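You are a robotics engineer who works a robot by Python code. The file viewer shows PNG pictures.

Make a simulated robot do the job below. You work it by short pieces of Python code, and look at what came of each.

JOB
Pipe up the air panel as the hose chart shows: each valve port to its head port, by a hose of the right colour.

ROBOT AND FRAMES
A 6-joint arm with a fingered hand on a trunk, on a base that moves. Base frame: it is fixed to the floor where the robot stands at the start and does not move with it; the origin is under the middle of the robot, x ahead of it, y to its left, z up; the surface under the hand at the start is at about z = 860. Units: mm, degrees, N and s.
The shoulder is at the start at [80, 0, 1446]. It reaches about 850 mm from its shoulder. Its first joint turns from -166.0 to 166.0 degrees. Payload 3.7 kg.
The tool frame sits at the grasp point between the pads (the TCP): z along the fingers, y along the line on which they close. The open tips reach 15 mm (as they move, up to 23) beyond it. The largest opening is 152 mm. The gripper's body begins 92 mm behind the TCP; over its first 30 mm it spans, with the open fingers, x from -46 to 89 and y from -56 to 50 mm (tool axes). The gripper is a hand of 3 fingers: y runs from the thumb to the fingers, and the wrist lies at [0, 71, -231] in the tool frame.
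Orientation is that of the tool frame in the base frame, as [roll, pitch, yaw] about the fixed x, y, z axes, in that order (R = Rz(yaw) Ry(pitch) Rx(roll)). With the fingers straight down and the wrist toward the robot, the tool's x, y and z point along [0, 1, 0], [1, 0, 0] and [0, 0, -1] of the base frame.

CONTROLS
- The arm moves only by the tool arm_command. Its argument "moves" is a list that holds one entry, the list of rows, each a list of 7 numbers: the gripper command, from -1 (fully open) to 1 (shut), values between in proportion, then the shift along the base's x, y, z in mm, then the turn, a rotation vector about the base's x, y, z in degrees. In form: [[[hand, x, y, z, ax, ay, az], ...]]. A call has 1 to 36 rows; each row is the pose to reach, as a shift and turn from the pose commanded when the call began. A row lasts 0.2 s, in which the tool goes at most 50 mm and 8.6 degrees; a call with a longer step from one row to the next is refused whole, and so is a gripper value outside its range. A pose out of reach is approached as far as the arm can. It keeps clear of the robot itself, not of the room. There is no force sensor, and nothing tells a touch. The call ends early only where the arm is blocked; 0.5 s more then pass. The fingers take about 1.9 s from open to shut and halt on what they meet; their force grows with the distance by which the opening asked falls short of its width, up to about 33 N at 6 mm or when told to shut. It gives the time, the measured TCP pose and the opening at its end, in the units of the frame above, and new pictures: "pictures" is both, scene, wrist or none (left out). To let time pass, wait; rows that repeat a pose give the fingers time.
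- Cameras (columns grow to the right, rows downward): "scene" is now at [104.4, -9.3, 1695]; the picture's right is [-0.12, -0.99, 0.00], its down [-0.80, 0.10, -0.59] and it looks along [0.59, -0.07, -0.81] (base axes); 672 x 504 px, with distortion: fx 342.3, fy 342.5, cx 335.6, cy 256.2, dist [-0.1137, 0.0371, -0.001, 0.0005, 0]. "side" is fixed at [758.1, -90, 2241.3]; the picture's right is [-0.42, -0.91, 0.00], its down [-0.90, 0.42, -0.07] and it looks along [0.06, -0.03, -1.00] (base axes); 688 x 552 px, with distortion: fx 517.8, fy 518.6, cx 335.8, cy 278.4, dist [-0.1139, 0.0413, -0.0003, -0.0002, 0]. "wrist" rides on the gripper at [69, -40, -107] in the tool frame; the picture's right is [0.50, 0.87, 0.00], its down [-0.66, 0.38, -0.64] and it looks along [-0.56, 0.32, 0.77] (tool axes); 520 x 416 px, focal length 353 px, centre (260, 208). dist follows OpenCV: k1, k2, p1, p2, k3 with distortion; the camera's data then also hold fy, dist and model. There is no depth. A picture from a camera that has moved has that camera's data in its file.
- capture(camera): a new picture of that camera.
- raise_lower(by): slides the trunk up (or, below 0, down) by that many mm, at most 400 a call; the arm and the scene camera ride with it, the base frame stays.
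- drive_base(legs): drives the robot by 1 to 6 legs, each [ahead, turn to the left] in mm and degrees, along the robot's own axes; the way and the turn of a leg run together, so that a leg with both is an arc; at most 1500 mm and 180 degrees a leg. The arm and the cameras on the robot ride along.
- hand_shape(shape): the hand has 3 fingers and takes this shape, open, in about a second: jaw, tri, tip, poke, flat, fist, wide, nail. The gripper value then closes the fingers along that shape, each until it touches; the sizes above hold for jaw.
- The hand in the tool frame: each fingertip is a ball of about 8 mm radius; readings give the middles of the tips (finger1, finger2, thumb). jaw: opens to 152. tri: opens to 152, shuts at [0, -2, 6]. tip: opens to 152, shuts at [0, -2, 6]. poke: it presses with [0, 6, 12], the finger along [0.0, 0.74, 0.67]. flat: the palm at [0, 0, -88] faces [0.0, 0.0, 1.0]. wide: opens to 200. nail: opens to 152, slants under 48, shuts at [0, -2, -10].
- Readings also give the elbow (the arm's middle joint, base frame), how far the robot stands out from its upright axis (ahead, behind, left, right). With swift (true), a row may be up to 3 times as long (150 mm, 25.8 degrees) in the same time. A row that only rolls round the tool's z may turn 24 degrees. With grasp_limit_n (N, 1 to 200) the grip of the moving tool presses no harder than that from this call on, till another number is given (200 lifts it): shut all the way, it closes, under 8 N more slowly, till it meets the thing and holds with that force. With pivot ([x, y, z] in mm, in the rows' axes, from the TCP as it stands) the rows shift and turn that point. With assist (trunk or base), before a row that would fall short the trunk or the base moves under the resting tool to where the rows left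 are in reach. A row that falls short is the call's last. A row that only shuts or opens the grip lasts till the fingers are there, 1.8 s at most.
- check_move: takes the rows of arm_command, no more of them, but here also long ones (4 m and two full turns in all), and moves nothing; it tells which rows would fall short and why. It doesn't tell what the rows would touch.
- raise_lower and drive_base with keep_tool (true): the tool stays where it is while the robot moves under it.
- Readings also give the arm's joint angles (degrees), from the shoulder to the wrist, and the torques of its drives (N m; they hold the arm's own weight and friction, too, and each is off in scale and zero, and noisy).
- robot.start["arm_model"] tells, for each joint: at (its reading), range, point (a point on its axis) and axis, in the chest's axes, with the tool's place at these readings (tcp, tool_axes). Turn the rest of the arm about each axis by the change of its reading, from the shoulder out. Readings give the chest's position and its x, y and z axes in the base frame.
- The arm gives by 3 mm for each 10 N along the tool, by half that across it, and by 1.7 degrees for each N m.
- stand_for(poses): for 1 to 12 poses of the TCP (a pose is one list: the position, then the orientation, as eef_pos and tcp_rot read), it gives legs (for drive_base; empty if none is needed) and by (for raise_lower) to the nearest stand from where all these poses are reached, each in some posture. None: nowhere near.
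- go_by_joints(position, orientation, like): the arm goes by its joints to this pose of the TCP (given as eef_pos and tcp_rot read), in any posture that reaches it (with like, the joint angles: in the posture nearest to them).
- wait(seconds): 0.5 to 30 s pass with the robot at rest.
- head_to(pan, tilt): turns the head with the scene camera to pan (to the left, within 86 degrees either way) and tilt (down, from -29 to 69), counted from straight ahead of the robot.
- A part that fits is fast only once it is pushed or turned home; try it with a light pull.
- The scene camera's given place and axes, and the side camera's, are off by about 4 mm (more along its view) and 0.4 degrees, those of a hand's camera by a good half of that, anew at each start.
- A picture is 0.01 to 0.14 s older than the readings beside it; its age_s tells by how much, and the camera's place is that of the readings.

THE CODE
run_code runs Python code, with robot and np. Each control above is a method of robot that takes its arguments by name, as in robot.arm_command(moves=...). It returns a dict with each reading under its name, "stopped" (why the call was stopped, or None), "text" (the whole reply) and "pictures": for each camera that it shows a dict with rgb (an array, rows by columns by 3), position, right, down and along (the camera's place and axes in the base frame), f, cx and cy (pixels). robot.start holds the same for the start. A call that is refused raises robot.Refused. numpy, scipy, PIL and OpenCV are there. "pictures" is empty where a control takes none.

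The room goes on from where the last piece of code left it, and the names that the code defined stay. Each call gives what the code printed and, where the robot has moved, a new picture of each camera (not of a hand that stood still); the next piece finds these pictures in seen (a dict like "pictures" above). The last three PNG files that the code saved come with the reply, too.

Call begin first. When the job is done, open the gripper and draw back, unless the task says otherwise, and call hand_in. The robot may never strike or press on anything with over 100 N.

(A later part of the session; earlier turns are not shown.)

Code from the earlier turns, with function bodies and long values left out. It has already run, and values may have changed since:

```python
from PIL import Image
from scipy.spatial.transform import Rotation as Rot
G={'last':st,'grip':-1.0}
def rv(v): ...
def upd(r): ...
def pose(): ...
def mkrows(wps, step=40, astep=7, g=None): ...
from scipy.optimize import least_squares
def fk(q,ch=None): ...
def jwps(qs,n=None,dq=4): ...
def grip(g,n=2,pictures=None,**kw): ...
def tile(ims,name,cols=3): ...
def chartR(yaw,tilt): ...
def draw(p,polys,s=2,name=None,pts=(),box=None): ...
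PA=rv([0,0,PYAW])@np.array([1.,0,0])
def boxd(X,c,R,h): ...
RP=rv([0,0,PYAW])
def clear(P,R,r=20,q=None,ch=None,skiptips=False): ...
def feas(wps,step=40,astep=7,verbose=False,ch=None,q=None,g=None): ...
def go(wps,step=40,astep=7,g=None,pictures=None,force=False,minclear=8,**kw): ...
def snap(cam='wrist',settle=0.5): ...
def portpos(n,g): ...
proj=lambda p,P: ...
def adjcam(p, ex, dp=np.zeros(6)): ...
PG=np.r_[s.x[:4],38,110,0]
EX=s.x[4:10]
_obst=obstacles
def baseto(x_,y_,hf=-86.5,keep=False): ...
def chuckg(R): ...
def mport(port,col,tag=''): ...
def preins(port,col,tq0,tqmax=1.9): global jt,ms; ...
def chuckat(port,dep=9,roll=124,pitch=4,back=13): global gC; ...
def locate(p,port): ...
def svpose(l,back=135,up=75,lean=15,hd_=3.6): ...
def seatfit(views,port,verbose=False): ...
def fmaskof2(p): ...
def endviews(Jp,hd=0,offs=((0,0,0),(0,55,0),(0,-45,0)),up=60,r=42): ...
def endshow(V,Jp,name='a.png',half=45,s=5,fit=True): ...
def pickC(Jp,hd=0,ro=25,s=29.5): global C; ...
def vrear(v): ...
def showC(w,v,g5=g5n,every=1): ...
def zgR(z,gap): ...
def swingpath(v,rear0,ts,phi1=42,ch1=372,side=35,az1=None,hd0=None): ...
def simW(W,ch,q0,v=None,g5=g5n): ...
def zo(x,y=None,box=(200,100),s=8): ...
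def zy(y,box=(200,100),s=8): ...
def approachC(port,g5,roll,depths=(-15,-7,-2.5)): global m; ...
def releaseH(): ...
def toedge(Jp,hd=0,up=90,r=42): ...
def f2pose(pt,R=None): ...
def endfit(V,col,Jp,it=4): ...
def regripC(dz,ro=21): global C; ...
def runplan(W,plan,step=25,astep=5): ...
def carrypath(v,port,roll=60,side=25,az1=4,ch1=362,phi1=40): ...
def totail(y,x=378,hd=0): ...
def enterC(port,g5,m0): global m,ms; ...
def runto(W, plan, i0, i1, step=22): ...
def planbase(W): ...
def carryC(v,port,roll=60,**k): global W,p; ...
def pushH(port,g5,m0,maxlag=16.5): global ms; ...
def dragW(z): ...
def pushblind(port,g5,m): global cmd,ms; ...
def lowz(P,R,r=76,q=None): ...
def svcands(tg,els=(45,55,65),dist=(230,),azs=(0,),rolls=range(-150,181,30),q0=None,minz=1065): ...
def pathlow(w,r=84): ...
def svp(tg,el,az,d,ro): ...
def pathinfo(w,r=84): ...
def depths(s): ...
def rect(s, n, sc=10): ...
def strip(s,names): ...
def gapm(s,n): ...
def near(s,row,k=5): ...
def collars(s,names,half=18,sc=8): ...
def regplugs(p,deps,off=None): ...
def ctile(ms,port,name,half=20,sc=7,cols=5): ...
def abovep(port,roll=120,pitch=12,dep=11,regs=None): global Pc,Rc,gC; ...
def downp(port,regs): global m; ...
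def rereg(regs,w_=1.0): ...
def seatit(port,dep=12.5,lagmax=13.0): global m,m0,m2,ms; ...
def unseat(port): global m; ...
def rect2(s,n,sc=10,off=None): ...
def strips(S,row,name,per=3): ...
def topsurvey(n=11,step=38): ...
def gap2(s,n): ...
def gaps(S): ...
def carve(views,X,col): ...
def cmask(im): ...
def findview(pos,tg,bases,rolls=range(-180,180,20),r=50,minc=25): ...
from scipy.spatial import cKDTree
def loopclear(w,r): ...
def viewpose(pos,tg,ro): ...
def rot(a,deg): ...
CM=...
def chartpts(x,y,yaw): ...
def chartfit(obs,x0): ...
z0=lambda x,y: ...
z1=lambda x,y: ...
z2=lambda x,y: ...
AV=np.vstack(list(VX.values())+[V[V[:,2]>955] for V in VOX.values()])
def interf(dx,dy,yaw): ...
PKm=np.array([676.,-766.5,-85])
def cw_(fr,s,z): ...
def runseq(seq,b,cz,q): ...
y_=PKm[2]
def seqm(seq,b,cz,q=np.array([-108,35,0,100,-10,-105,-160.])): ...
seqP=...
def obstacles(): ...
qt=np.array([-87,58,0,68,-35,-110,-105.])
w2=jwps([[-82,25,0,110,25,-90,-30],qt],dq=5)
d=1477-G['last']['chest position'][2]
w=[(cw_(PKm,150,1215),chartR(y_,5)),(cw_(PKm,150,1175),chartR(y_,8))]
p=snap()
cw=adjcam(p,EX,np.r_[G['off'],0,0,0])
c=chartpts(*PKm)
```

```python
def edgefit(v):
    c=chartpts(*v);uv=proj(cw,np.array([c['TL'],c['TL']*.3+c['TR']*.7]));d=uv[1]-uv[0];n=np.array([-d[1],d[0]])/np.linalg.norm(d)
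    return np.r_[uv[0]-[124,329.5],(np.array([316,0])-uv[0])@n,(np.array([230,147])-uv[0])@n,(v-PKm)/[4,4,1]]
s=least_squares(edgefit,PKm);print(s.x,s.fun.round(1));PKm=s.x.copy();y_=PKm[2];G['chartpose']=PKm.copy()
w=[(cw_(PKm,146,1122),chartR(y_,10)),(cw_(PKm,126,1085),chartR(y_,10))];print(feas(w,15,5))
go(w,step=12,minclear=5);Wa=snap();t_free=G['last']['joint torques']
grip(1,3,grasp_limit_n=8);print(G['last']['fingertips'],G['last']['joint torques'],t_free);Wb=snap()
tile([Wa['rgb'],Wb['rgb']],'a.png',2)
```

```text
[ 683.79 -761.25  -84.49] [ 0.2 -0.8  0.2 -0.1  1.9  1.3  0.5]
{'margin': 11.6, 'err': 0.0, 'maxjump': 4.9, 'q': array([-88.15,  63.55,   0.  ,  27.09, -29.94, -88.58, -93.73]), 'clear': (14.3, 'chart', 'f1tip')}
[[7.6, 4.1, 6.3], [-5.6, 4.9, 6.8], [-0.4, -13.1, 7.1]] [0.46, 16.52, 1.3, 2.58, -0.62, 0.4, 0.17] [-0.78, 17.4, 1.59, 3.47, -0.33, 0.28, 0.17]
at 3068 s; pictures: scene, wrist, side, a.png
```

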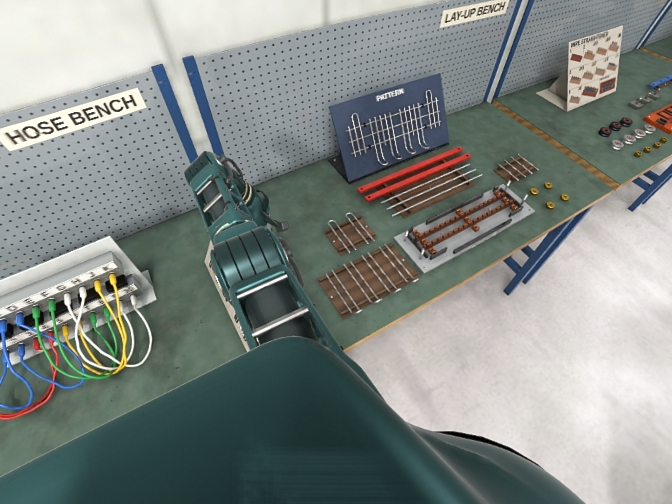

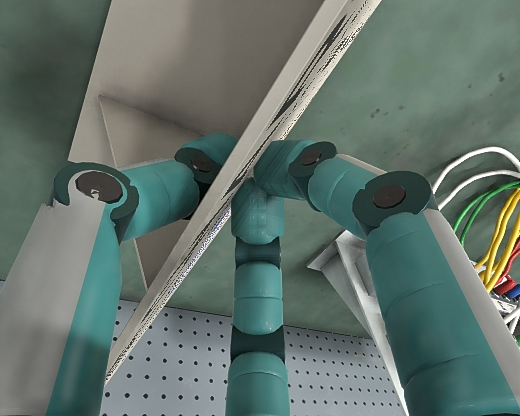

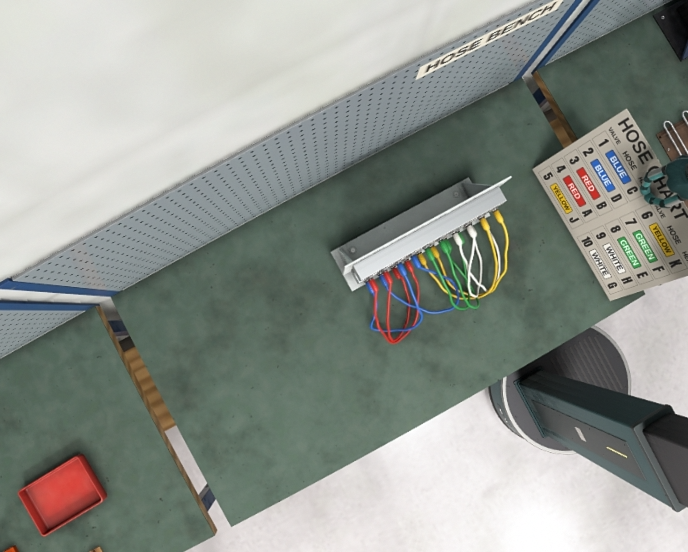

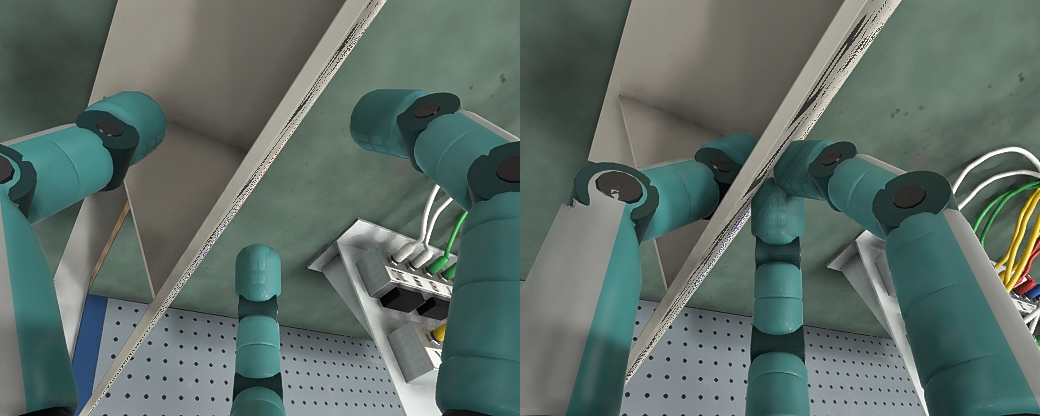

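```python
go([(cw_(PKm,118,1090),chartR(y_,8))],step=2.5,force=True);grip(1,3,grasp_limit_n=200);print(G['last']['fingertips'])
G['chartpose']=None
arc=[(cw_(PKm,*(lambda v:(v[0],856+v[2]))(rv([0,-a,0])@np.array([126,0,229.]))),chartR(y_,10-a*0.5)) for a in np.linspace(3,16,5)]
print(feas(arc,8,3));go(arc,step=8);print(G['last']['fingertips'],G['last']['joint torques'])
w=[(cw_(PKm,40,1125),chartR(y_,2)),(cw_(PKm,30,1140),chartR(y_,2)),(cw_(PKm,25,1160),chartR(y_,2))];print(feas(w,6,3));go(w,step=6)
upd(robot.wait(seconds=1));Wa=snap();print(G['last']['fingertips'],G['last']['joint torques'],pose()[0])
```

```text
[[5.0, 3.4, 5.6], [-5.2, 2.6, 4.4], [0.2, -12.2, 6.9]]
{'margin': 17.7, 'err': 0.0, 'maxjump': 2.6, 'q': array([-98.04,  63.7 ,   0.  ,  30.96, -38.12, -97.33, -88.19]), 'clear': (216.2, 'table', 'thtip')}
[[5.0, 3.4, 5.6], [-5.2, 2.6, 4.4], [-0.2, -11.9, 5.0]] [-0.67, 16.91, 1.18, 2.91, -0.85, 0.53, 0.25]
{'margin': 9.7, 'err': 0.0, 'maxjump': 0.8, 'q': array([-101.24,   66.18,    0.  ,   36.1 ,  -39.06, -105.27,  -90.51]), 'clear': (237.7, 'plate', 'f2')}
[[5.0, 3.4, 5.6], [-5.2, 2.6, 4.4], [0.2, -9.5, 5.0]] [-0.65, 18.6, 1.1, 3.24, -0.72, 0.28, 0.14] [ 685.3 -788.8 1158.2]
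at 3077 s; pictures: scene, wrist, side
```

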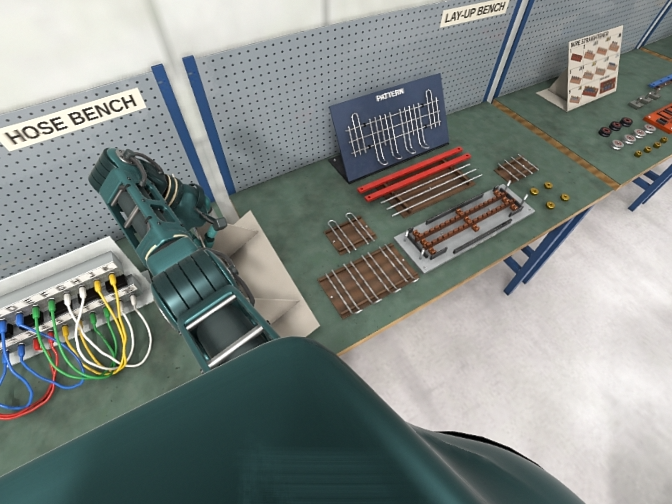

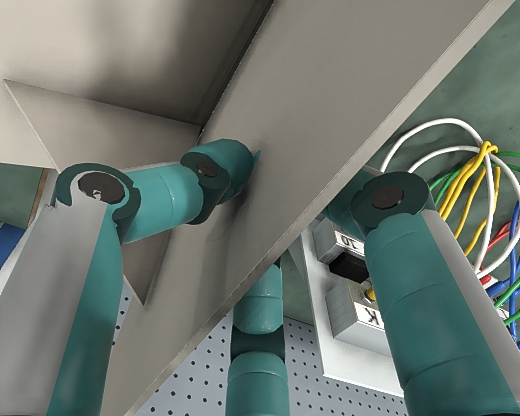

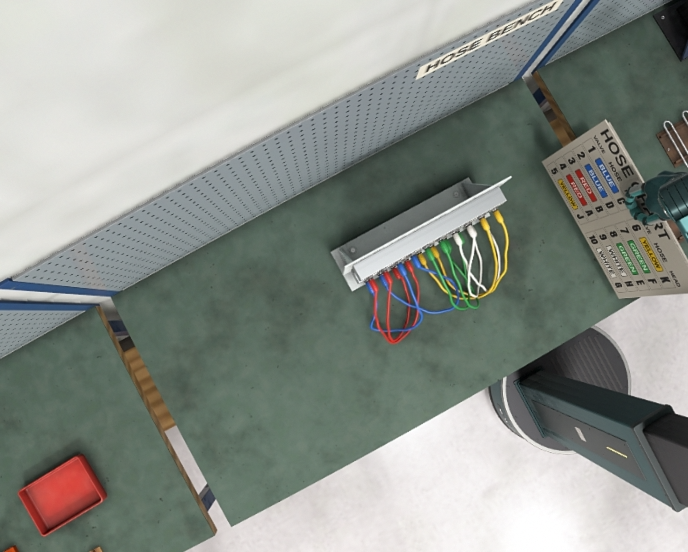

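```python
sd1=snap('side',0);sc1=snap('scene',0)
CL={k:np.array(v,float)-[0,0,860] for k,v in CM.items()}
def fit6(obs,x0,prior=None):
    def pts(v): R_=rv([0,0,v[3]])@rv([0,v[4],0])@rv([v[5],0,0]);return {k:R_@c+v[:3] for k,c in CL.items()}
    f=lambda v:np.concatenate([proj(c,pts(v)[k][None])[0]-np.array(uv) for c,k,uv in obs])
    s=least_squares(f,np.array(x0,float));return s.x,s.fun.round(1),pts(s.x)
v6,r_,cp=fit6([(sd1,'BL',(542.5,161)),(sd1,'BR',(618,298)),(sd1,'TL',(607,119)),(sc1,'RL',(250,210)),(sc1,'RR',(319,327))],[685,-780,890,-85,-26,0])
print(v6,r_);P,R=pose();CT={k:R.T@(c-P) for k,c in cp.items()};print({k:(rv([0,0,-y_])@(c-P)).round().tolist() for k,c in cp.items()})
tile([draw(sd1,[np.array([cp[k] for k in ('BL','TL','TR','BR','BL')])],4,box=(520,100,688,310)),draw(sc1,[np.array([cp[k] for k in ('BL','RL','RR','BR')])],4,box=(170,170,350,380))],'a.png',2)
```

```text
[ 679.67 -779.97  894.93  -86.79  -25.52    1.32] [-0.   0.5 -0.3  0.   0.2  0.2  0.5 -0.1 -0.3 -0.6]
{'BL': [-4.0, 205.0, -257.0], 'BR': [-17.0, -214.0, -266.0], 'TL': [24.0, 198.0, 36.0], 'TR': [11.0, -222.0, 28.0], 'RL': [169.0, 197.0, -173.0], 'RR': [156.0, -221.0, -182.0]}
at 3077 s; pictures: a.png
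```

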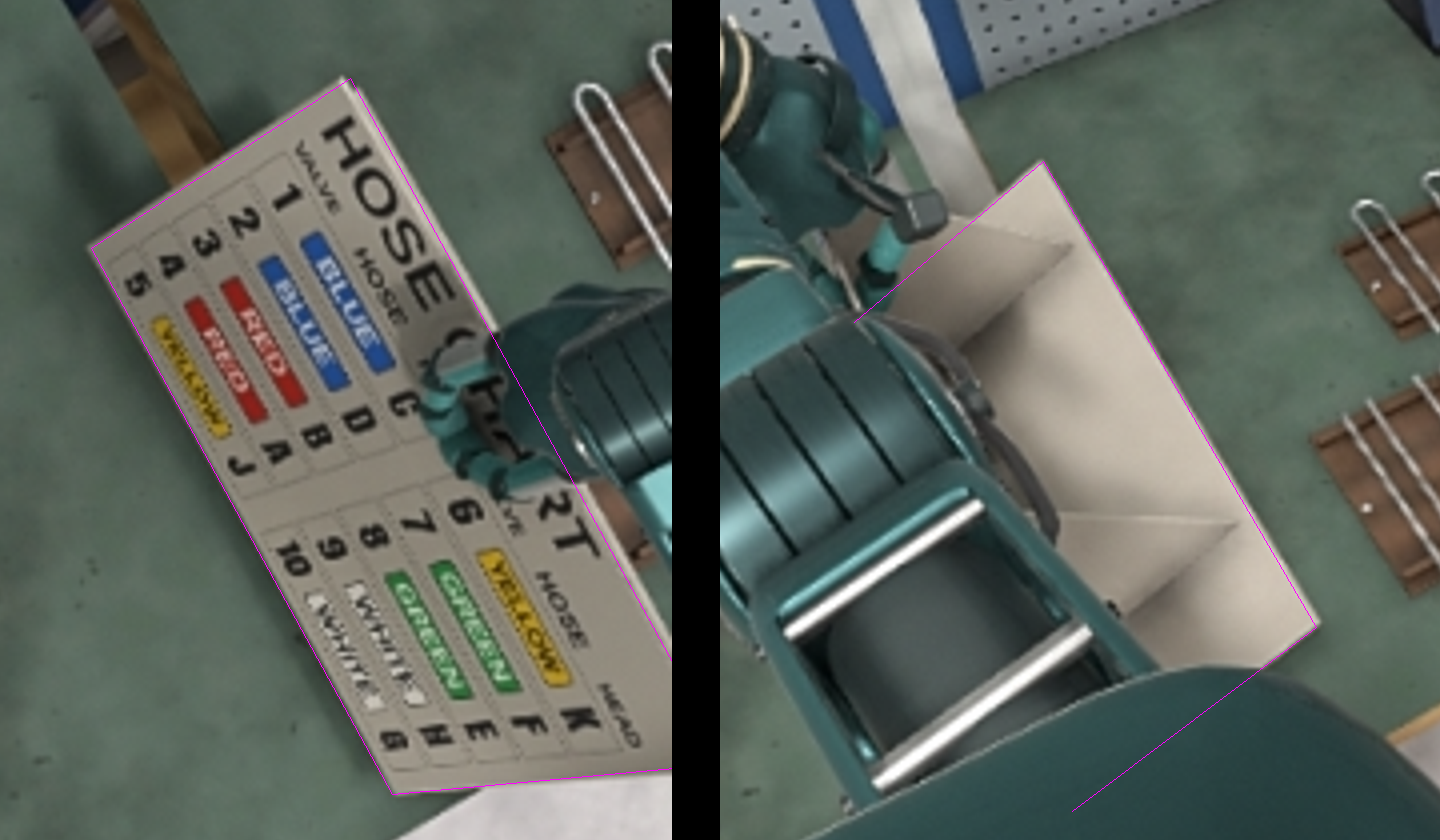

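```python
def chartcloud(P_,R_):
    c={k:P_+R_@v for k,v in CT.items()};u=np.linspace(0,1,22)[:,None,None];v=np.linspace(0,1,12)[None,:,None]
    quad=lambda a,b,c_,d:((a*(1-u)+b*u)*(1-v)+(c_*(1-u)+d*u)*v).reshape(-1,3)
    return np.vstack([quad(c['BL'],c['BR'],c['TL'],c['TR']),quad(c['BL'],c['BR'],c['RL'],c['RR'])])
LT=cKDTree(AV)
def chartclear(w,step=15,astep=3):
    best={'loops':1e9,'panel':1e9,'ymin':1e9,'zmin':1e9};O=obstacles()
    for g_,P_,R_ in mkrows(w,step,astep,None):
        X=chartcloud(P_,R_);best['loops']=min(best['loops'],LT.query(X)[0].min());best['ymin']=min(best['ymin'],X[:,1].min());best['zmin']=min(best['zmin'],X[:,2].min())
        best['panel']=min(best['panel'],min(boxd(X,*O[k]).min() for k in ('headblk','valveblk','plate','pbase')))
    return {k:round(float(v)) for k,v in best.items()}
w=[(np.array([640,-790,1160.]),chartR(-62,2)),(np.array([580,-790,1160.]),chartR(-40,2))];f=feas(w,12,3);cc=chartclear(w);print(f,cc)
assert f['err']<1 and cc['loops']>40 and cc['panel']>40
go(w,step=12,astep=3);print(G['last']['joint angles'],G['last']['fingertips'])
for b_ in ((106,-793,-55),(14,-662,-55),(14,-662,-86.5),(28,-892,-86.5)): print(b_,seqm([pose()],b_,1477,np.array(G['last']['joint angles'])+[b_[2]+86.5,0,0,0,0,0,0]))
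```

```text
{'margin': 5.2, 'err': 0.0, 'maxjump': 8.3, 'q': array([-102.95,   37.27,    0.  ,   99.34,  -33.01, -109.75, -142.55]), 'clear': (245.7, 'plate', 'f2')} {'loops': 81, 'panel': 99, 'ymin': -1060, 'zmin': 893}
[-103.1, 37.9, 0.0, 98.7, -33.4, -110.0, -142.5] [[5.0, 3.4, 5.6], [-5.2, 2.6, 4.4], [0.2, -9.5, 5.0]]
(106, -793, -55) (0.0, 0.4, [-71.0, 32.0, 0.0, 111.0, -35.0, -115.0, -147.0])
(14, -662, -55) (15.9, 0.0, [-53.0, 42.0, 0.0, 89.0, -23.0, -99.0, -153.0])
(14, -662, -86.5) (22.1, 0.0, [-86.0, 48.0, 0.0, 76.0, -23.0, -93.0, -148.0])
(28, -892, -86.5) (17.4, 0.0, [-111.0, 55.0, 0.0, 62.0, -34.0, -97.0, -126.0])
at 3080 s; pictures: scene, wrist, side
```

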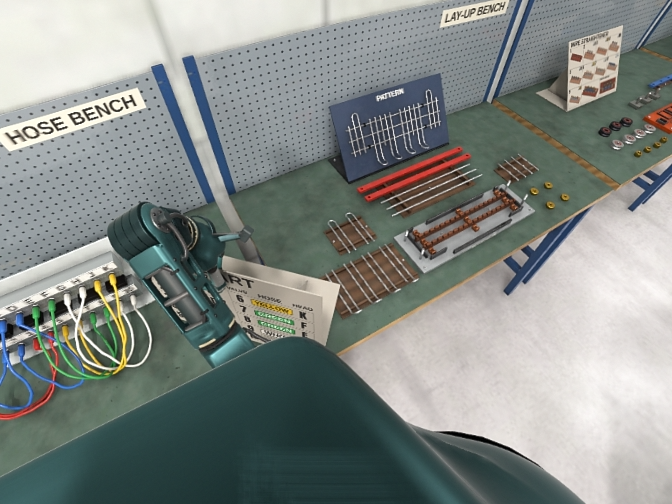

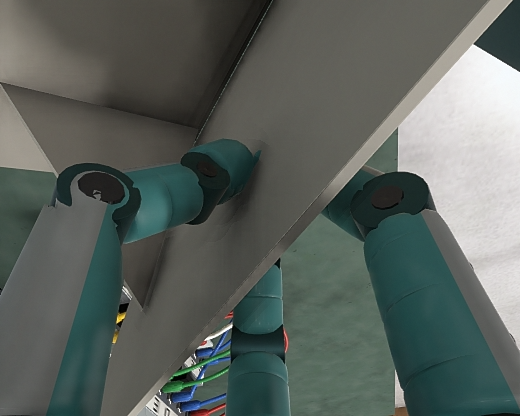

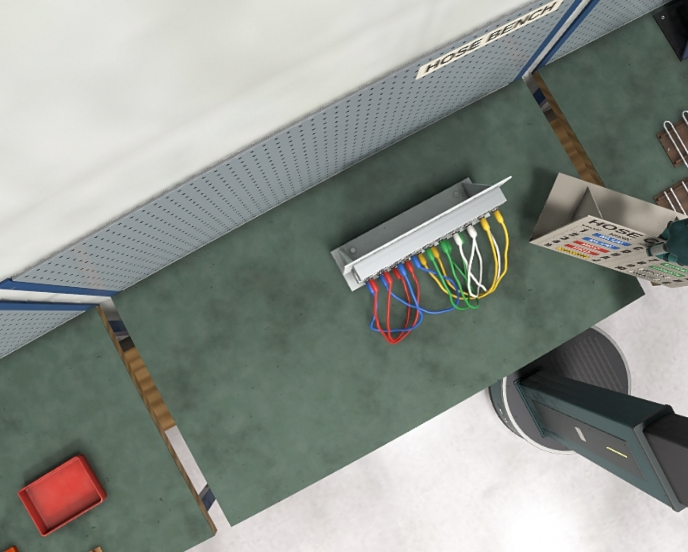

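```python
def keepdrive(legs):
    P0_=pose()[0]
    for lg in legs:
        r=upd(robot.drive_base(legs=[lg],keep_tool=True));print(lg,G['last']['robot x, y, heading'],(pose()[0]-P0_).round(1),np.round(G['last']['joint angles']),r['stopped'])
        if r['stopped']: raise Exception(r['stopped'])
print([seqm([pose()],b_,1477,np.array(G['last']['joint angles'])+[b_[2]+86.5,0,0,0,0,0,0])[:2] for b_ in ((106,-793,-73),(77,-697,-73),(77,-697,-45),(10,-630,-45),(10,-630,-86.5))])
keepdrive([[0,13],[-100,0],[0,28],[-92,0],[0,-41]])
```

```text
[(2.5, 0.0), (8.5, 0.0), (4.9, 0.0), (15.8, 0.0), (21.4, 0.0)]
[0, 13] [106.3, -794.5, -73.4] [2.1 1.  1.3] [ -90.   36.    0.  104.  -34. -112. -144.] None
[-100, 0] [76.3, -697.3, -73.3] [2.5 0.7 0.9] [ -77.   37.    0.  101.  -26. -106. -151.] None
[0, 28] [77.2, -698.4, -45.3] [ 1.3  2.3 -0.3] [ -46.   33.    0.  109.  -25. -110. -155.] None
[-92, 0] [11.0, -634.3, -45.5] [ 1.6  2.1 -0.6] [ -38.   42.    0.   90.  -20.  -98. -157.] None
[0, -41] [10.3, -631.5, -85.9] [ 3.4  7.2 -1.2] [ -82.   49.    0.   74.  -21.  -91. -151.] None
at 3100 s; pictures: scene, wrist, side
```

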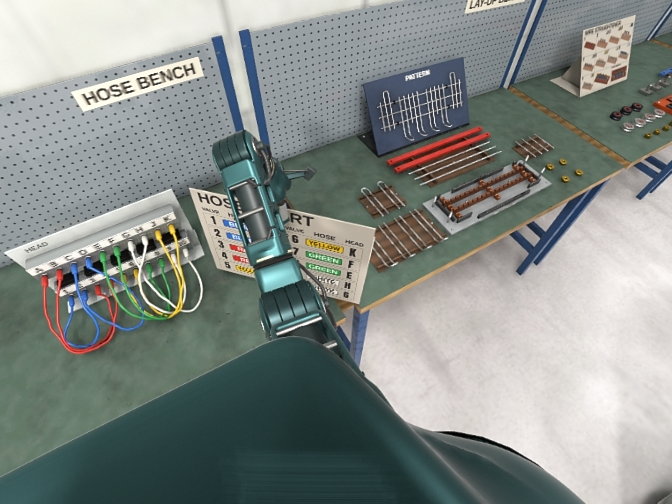

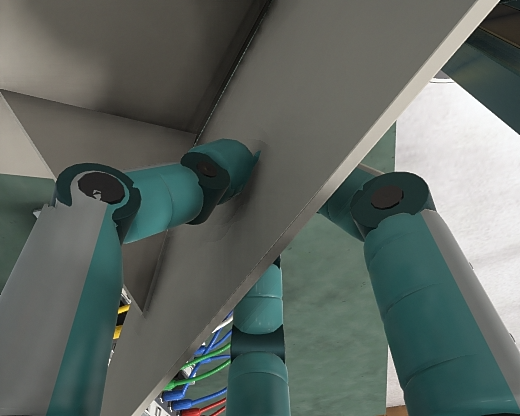

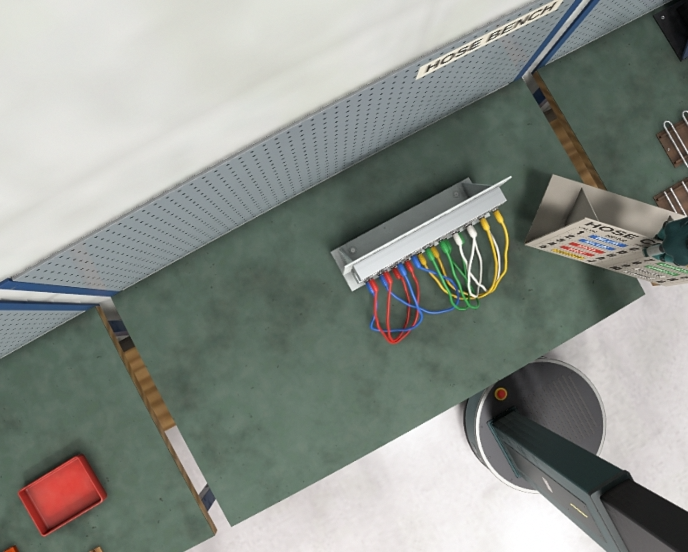

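```python
w=[(np.array([520,-755,1160.]),chartR(-33,2)),(np.array([460,-690,1160.]),chartR(-20,2)),(np.array([420,-610,1160.]),chartR(-6,2)),(np.array([408,-530,1160.]),chartR(2.5,2)),(np.array([412,-495,1160.]),chartR(5.5,2))]
f=feas(w,12,3);cc=chartclear(w);print(f,cc)
for i in range(1,6): print(feas(w[:i],12,3)['q'].round(),chartclear(w[:i]))
```

```text
{'margin': 3.3, 'err': 0.0, 'maxjump': 4.5, 'q': array([-118.45,   31.49,    0.  ,  111.77,  -17.22, -107.67, -163.32]), 'clear': (285.5, 'table', 'thtip')} {'loops': 13, 'panel': 114, 'ymin': -1047, 'zmin': 895}
[ -85.   38.    0.   97.  -19. -101. -158.] {'loops': 64, 'panel': 124, 'ymin': -1047, 'zmin': 895}
[ -92.   31.    0.  114.  -17. -109. -164.] {'loops': 32, 'panel': 114, 'ymin': -1047, 'zmin': 895}
[-104.   27.    0.  121.  -16. -112. -167.] {'loops': 13, 'panel': 114, 'ymin': -1047, 'zmin': 895}
[-115.   29.    0.  117.  -17. -110. -165.] {'loops': 13, 'panel': 114, 'ymin': -1047, 'zmin': 895}
[-118.   31.    0.  112.  -17. -108. -163.] {'loops': 13, 'panel': 114, 'ymin': -1047, 'zmin': 895}
at 3100 s; pictures: none, as the robot has not moved
```

```python
keepdrive([[130,0]])
w=[(np.array([520,-775,1160.]),chartR(-27,2)),(np.array([460,-745,1160.]),chartR(-11,2)),(np.array([425,-695,1160.]),chartR(0,2)),(np.array([420,-630,1160.]),chartR(5.5,2))]
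f=feas(w,12,3);cc=chartclear(w);print(f,cc)
assert f['err']<1 and f['margin']>1.5 and cc['loops']>25
go(w,step=12,astep=3);print(G['last']['joint angles'],G['last']['fingertips'],G['last']['robot x, y, heading'])
sd1=snap('side');sc1=snap('scene',0);P,R=pose();cp={k:P+R@v for k,v in CT.items()}
tile([draw(sd1,[np.array([cp[k] for k in ('BL','TL','TR','BR','BL','RL','RR')])],4,box=(440,220,688,430)),draw(sc1,[np.array([cp[k] for k in ('BL','TL','TR','BR','BL','RL')])],3,box=(60,200,360,430))],'a.png',2)
```

```text
[130, 0] [23.0, -762.8, -85.8] [-0.3  0.   0.3] [ -97.   49.    0.   74.  -28.  -96. -140.] None
{'margin': 4.5, 'err': 0.0, 'maxjump': 4.5, 'q': array([-117.96,   31.01,    0.  ,  112.71,  -16.92, -108.03, -163.78]), 'clear': (285.7, 'table', 'thtip')} {'loops': 48, 'panel': 127, 'ymin': -1051, 'zmin': 895}
[-118.0, 31.0, 0.0, 112.8, -17.0, -108.1, -163.8] [[5.0, 3.4, 5.6], [-5.2, 2.6, 4.4], [0.2, -9.5, 5.0]] [23.0, -762.7, -85.8]
at 3109 s; pictures: scene, wrist, side, a.png
```

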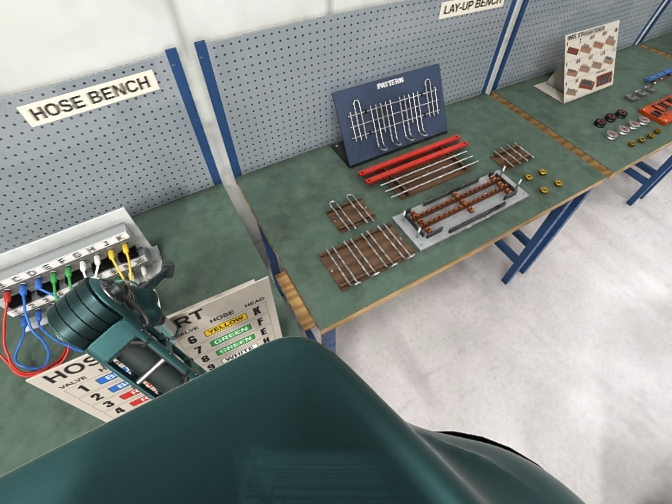

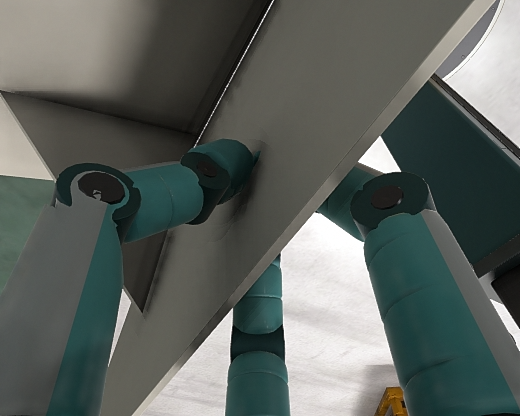

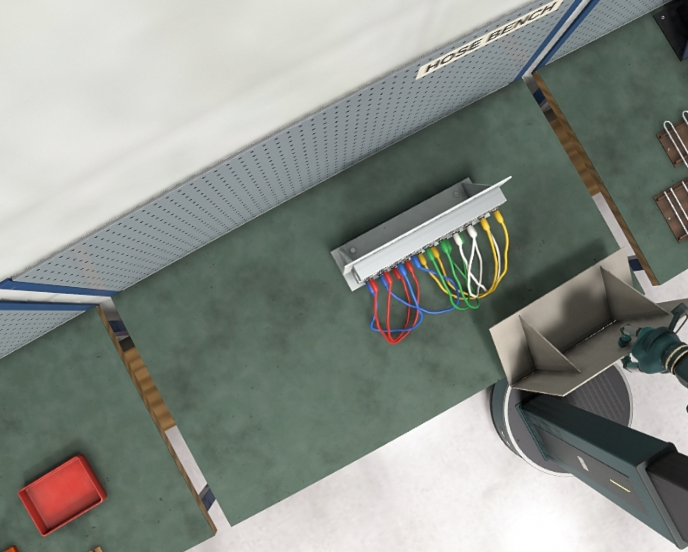

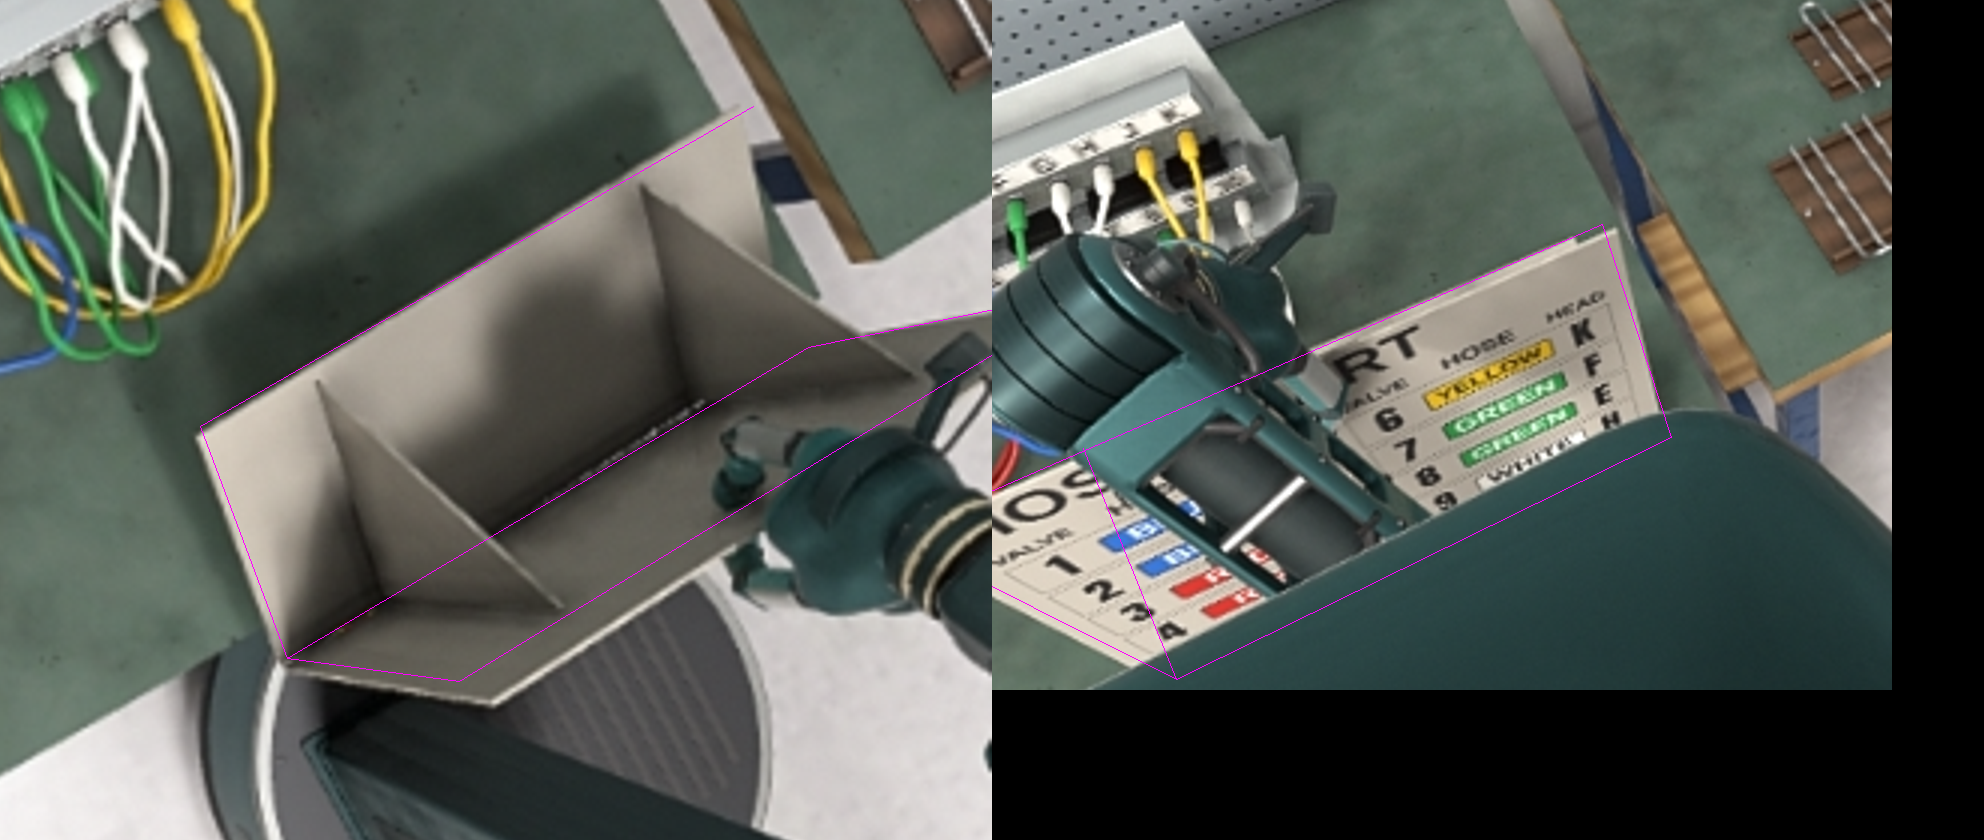

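```python
e_=lambda x,y:(440+x/4-.5,220+y/4-.5)
v6,r_,cp=fit6([(sd1,'RL',e_(198,437)),(sd1,'RR',e_(738,104)),(sd1,'BL',e_(287,664)),(sd1,'TL',e_(496,706)),(sc1,'TR',(267.8,275.8)),(sc1,'TL',(25.5,377.5))],[410,-630,895,3,-26,0])
print(v6,r_,P);print({k:c.round().tolist() for k,c in cp.items()});CT={k:R.T@(c-P) for k,c in cp.items()}
tile([Wa['rgb'],seen['wrist']['rgb']],'a.png',2)
```

```text
[ 414.46 -626.13  898.53    2.7   -27.56    4.86] [ 1.6 -0.1 -0.4 -0.5 -0.6  0.5  0.2 -2.6 -0.   0.  -0.7  1.7] [ 419.3 -628.2 1159.1]
{'BL': [396.0, -418.0, 916.0], 'BR': [432.0, -835.0, 885.0], 'TL': [414.0, -438.0, 1210.0], 'TR': [450.0, -856.0, 1178.0], 'RL': [565.0, -411.0, 1006.0], 'RR': [601.0, -826.0, 974.0]}
at 3109 s; pictures: a.png
```

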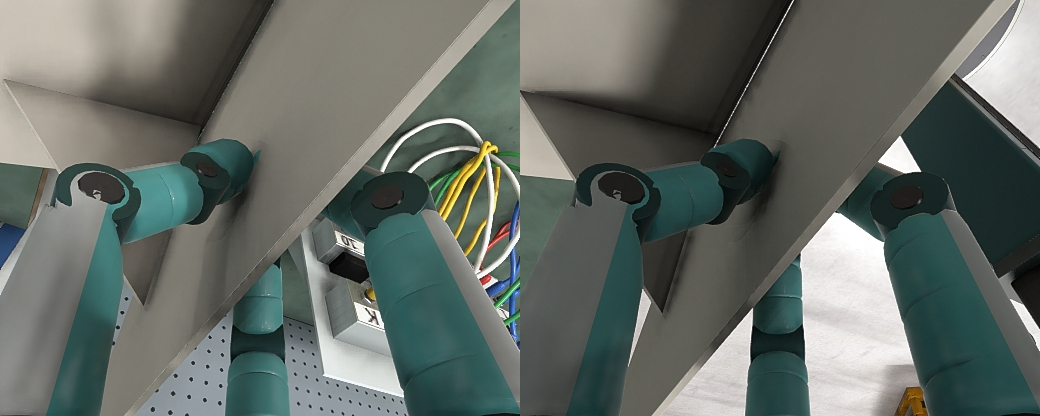

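```python
hb=np.radians(G['last']['robot x, y, heading'][2]);dv=-221*np.array([np.cos(hb),np.sin(hb),0]);print(dv,chartclear([(P+dv,R)]))
r=upd(robot.drive_base(legs=[[-221,0]]));print(r['stopped'],G['last']['robot x, y, heading'],pose()[0])
w=[(np.array([417,-408,1150.]),chartR(4.1,2))];print(feas(w,5,2),chartclear(w));go(w,step=5,astep=2)
upd(robot.wait(seconds=1.5));sd1=snap('side');P,R=pose();cp={k:P+R@v for k,v in CT.items()};print({k:c.round().tolist() for k,c in cp.items()})
edge=np.array([[358+79*t,408-1296*t,860] for t in np.linspace(.3,.95,12)])
Image.fromarray(draw(sd1,[np.array([cp[k] for k in ('BL','TL','TR','BR','BL','RL','RR')]),edge],5,box=(370,250,640,460))).save('a.png')
```

```text
[-16.19 220.41  -0.  ] {'loops': 68, 'panel': 243, 'ymin': -841, 'zmin': 885}
None [5.5, -545.8, -85.6] [ 402.2 -409.3 1159.1]
{'margin': 7.7, 'err': 0.0, 'maxjump': 1.0, 'q': array([-117.05,   31.58,    0.  ,  108.9 ,  -16.86, -105.  , -162.32]), 'clear': (275.7, 'table', 'thtip')} {'loops': 51, 'panel': 233, 'ymin': -636, 'zmin': 875}
{'BL': [399.0, -200.0, 906.0], 'BR': [426.0, -617.0, 875.0], 'TL': [416.0, -221.0, 1200.0], 'TR': [444.0, -638.0, 1168.0], 'RL': [568.0, -196.0, 996.0], 'RR': [596.0, -612.0, 965.0]}
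at 3114 s; pictures: scene, wrist, side, a.png
```

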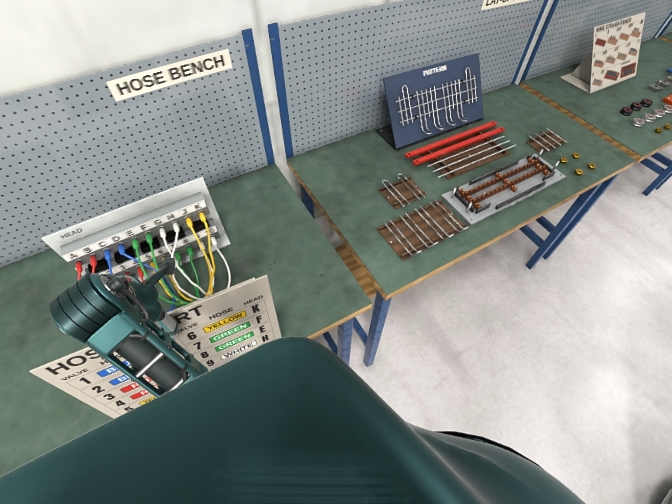

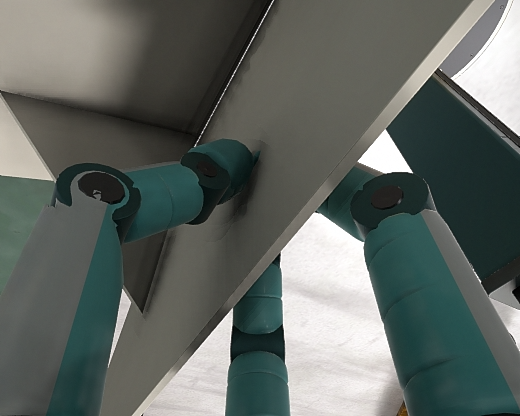

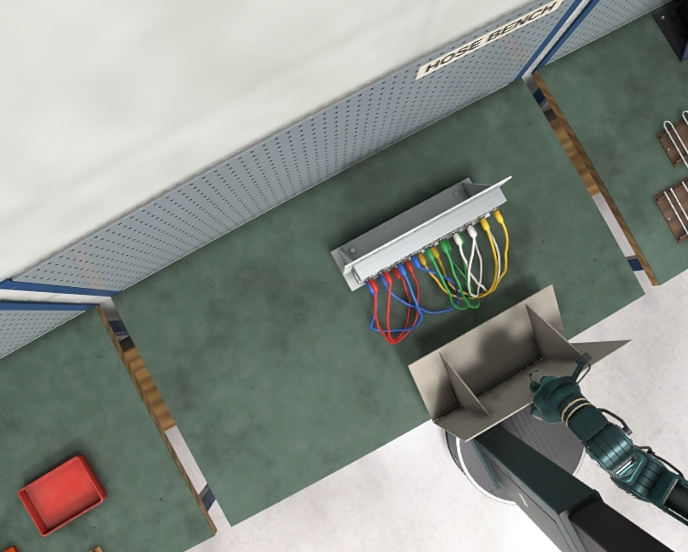

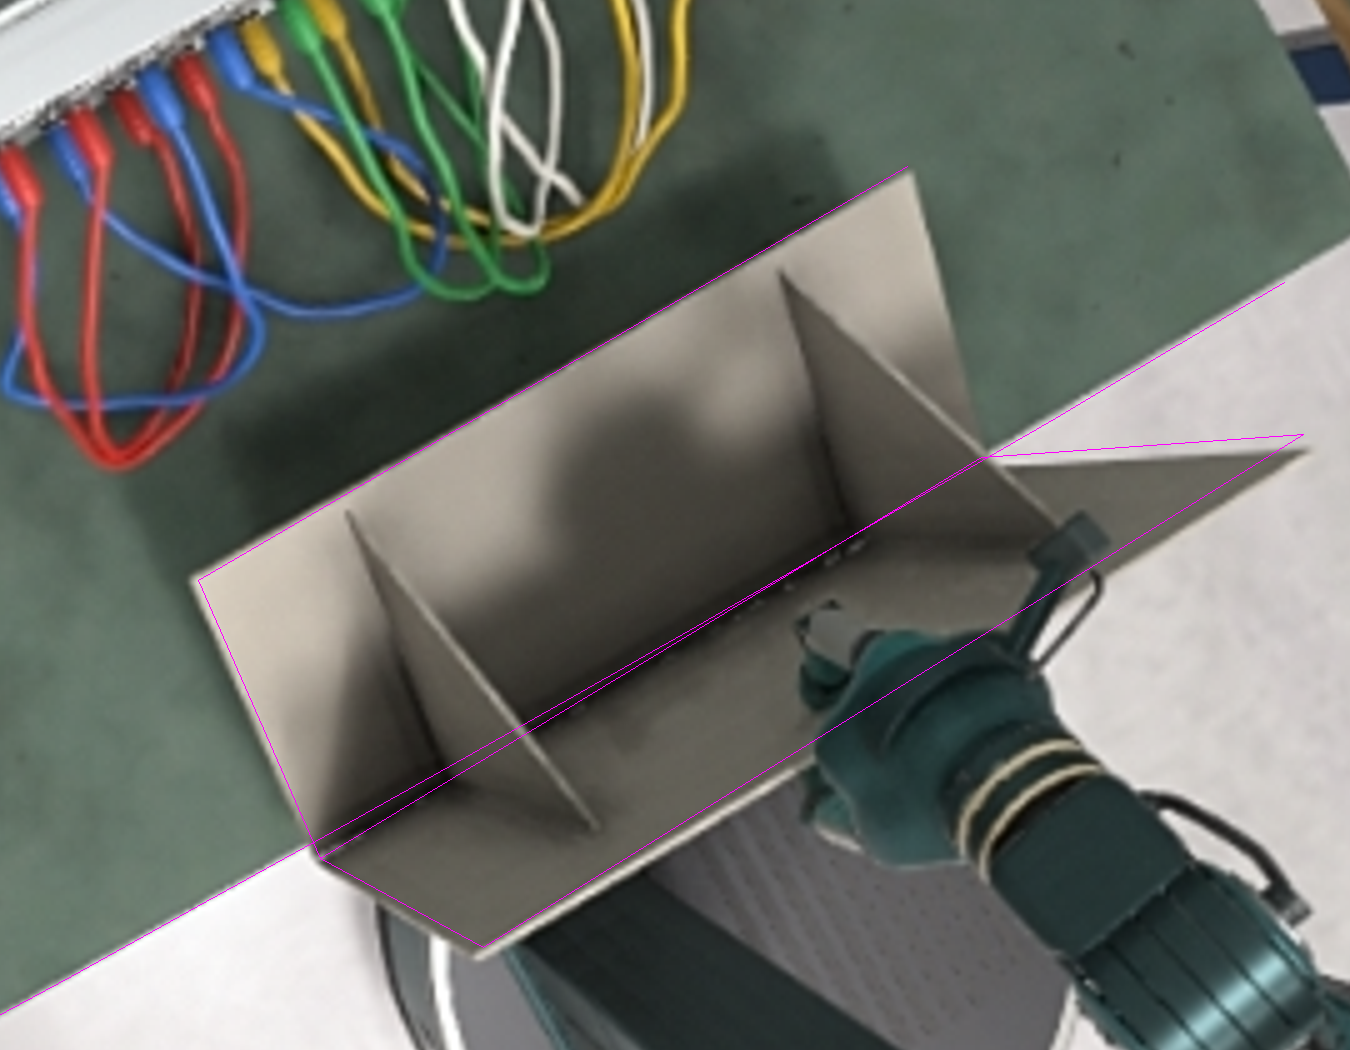

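```python
tipc=np.array([0,-3.5,5.]);Rch=rv([0,0,v6[3]])@rv([0,v6[4],0])@rv([v6[5],0,0])
# grip point in the chart's own frame
A_=np.array([CL[k] for k in CL]);B_=np.array([CT[k] for k in CL]);Rk,_=Rot.align_vectors(B_-B_.mean(0),A_-A_.mean(0));Rk=Rk.as_matrix();loc=Rk.T@(tipc-B_.mean(0))+A_.mean(0);print('grip in chart',loc)
BRw=np.array([cp['BR'][0]+7,cp['BR'][1],860.5]);BRl=np.array([0,-209.6,0.])
def sdpose(a,ro,tool):
    Rc_=rv([0,0,3.6])@rv([ro,0,0])@rv([0,-a,0]);Rt=chartR(4.1,tool);return BRw+Rc_@(loc-BRl)-Rt@tipc,Rt
w=[(P+[7,0,0],R),sdpose(27.5,4.3,2),sdpose(27.5,2,2),sdpose(27,0,2)];print([x[0].round(1) for x in w],feas(w,4,2))
go(w[:1],step=4);t0=G['last']['joint torques'];go(w[1:2],step=4);t1=G['last']['joint torques'];go(w[2:],step=4);sd1=snap('side');print(t0,t1,G['last']['joint torques'],G['last']['fingertips'])
Image.fromarray(draw(sd1,[edge],5,box=(370,250,640,460))).save('a.png')
```

```text
grip in chart [125.3   16.74 222.13]
[array([ 424.6, -410.5, 1149.2]), array([ 425.3, -410.6, 1136.8]), array([ 424.6, -399.9, 1128.2]), array([ 426.3, -390.7, 1120.4])] {'margin': 9.2, 'err': 0.0, 'maxjump': 0.8, 'q': array([-118.84,   30.67,    0.  ,  102.04,  -17.56,  -97.97, -158.89]), 'clear': (246.1, 'table', 'thtip')}
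[-0.24, 13.89, 0.95, 3.0, -0.06, 1.2, 0.21] [-0.34, 12.85, 1.22, 3.55, -0.08, 1.11, 0.16] [-0.55, 12.92, 1.33, 3.36, -0.22, 1.02, 0.21] [[5.0, 3.4, 5.6], [-5.2, 2.6, 4.4], [0.2, -9.5, 5.0]]
at 3118 s; pictures: scene, wrist, side, a.png
```

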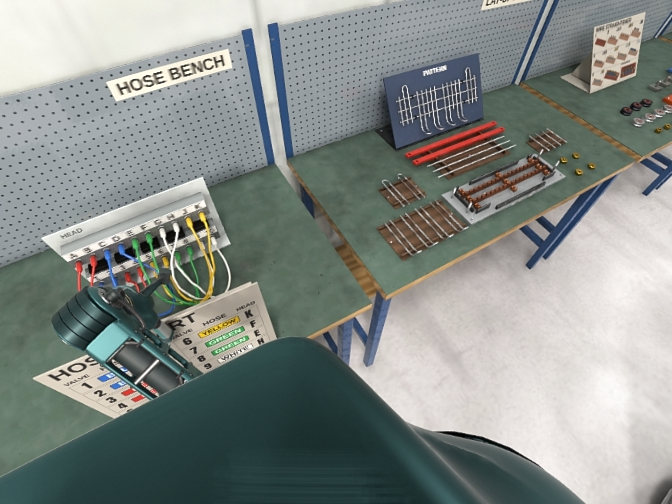

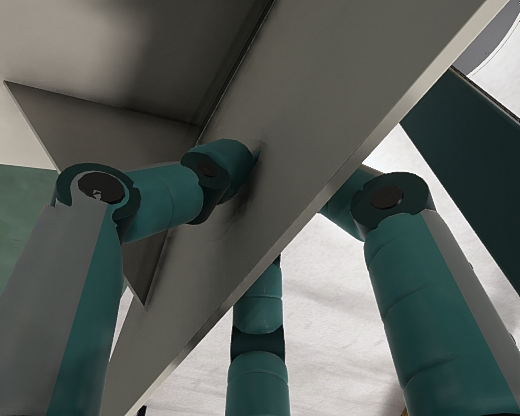

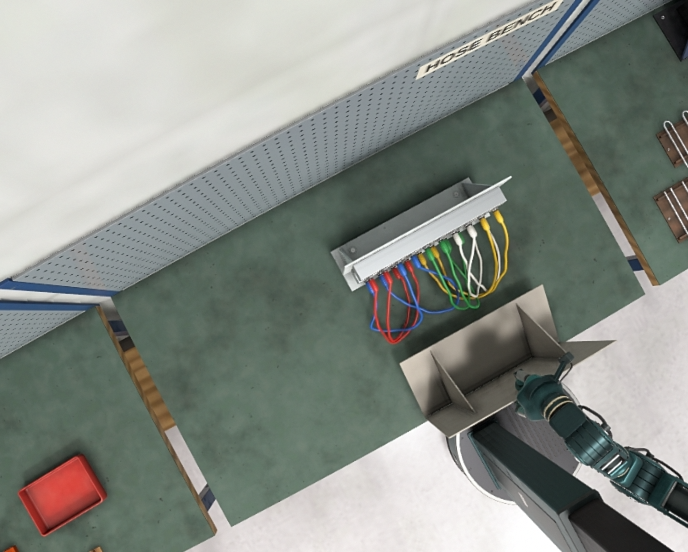

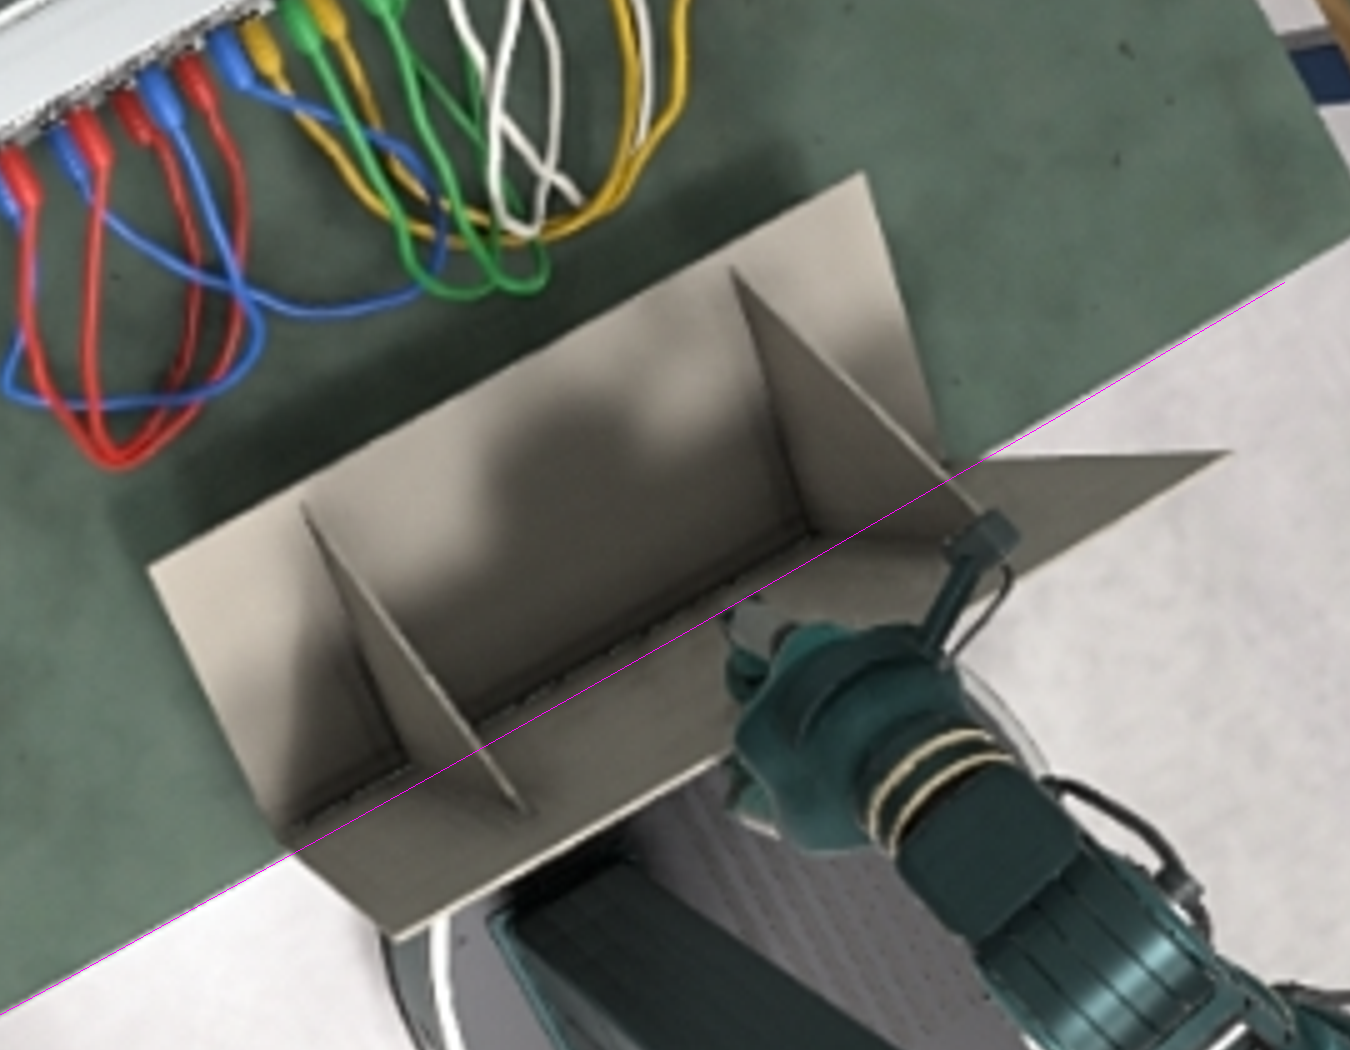

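```python
e_=lambda x,y:(370+x/5-.5,250+y/5-.5)
sc1=snap('scene',0)
v6,r_,cp=fit6([(sd1,'RL',e_(148,568)),(sd1,'RR',e_(863,172)),(sd1,'BL',e_(278,845)),(sd1,'BR',e_(945,460)),(sd1,'TL',e_(395,942)),(sd1,'TR',e_(1232,452)),(sc1,'TR',(257,282)),(sc1,'TL',(33,378))],[420,-400,860,3,-26,0])
print(v6,r_,{k:c.round().tolist() for k,c in cp.items()})
w=[sdpose(a,0,10-a*0.3) for a in np.linspace(24,10,5)];print(feas(w,6,2));go(w,step=6,astep=2);sd1=snap('side');print(G['last']['joint torques'],G['last']['fingertips'],pose()[0])
Image.fromarray(draw(sd1,[edge],5,box=(370,250,640,460))).save('a.png')
```

```text
[ 418.5  -396.98  858.27    2.32  -27.41    2.  ] [ 1.3  0.6  0.4  0.2  0.4 -0.9 -0.1 -0.3  0.8 -1.6 -0.8 -0.9 -0.2  1.1 -1.4  0.8] {'BL': [406.0, -188.0, 867.0], 'BR': [429.0, -606.0, 854.0], 'TL': [424.0, -196.0, 1161.0], 'TR': [448.0, -615.0, 1148.0], 'RL': [576.0, -181.0, 956.0], 'RR': [599.0, -599.0, 943.0]}
{'margin': 9.7, 'err': 0.0, 'maxjump': 2.2, 'q': array([-113.54,   42.93,    0.  ,   75.24,  -12.67,  -87.48, -159.19]), 'clear': (231.5, 'table', 'thtip')}
[-0.47, 12.73, 1.19, 2.47, -0.23, 0.85, 0.15] [[5.0, 3.4, 5.6], [-5.2, 2.6, 4.4], [0.7, -9.9, 5.4]] [ 501.1 -385.9 1109.2]
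at 3122 s; pictures: scene, wrist, side, a.png
```

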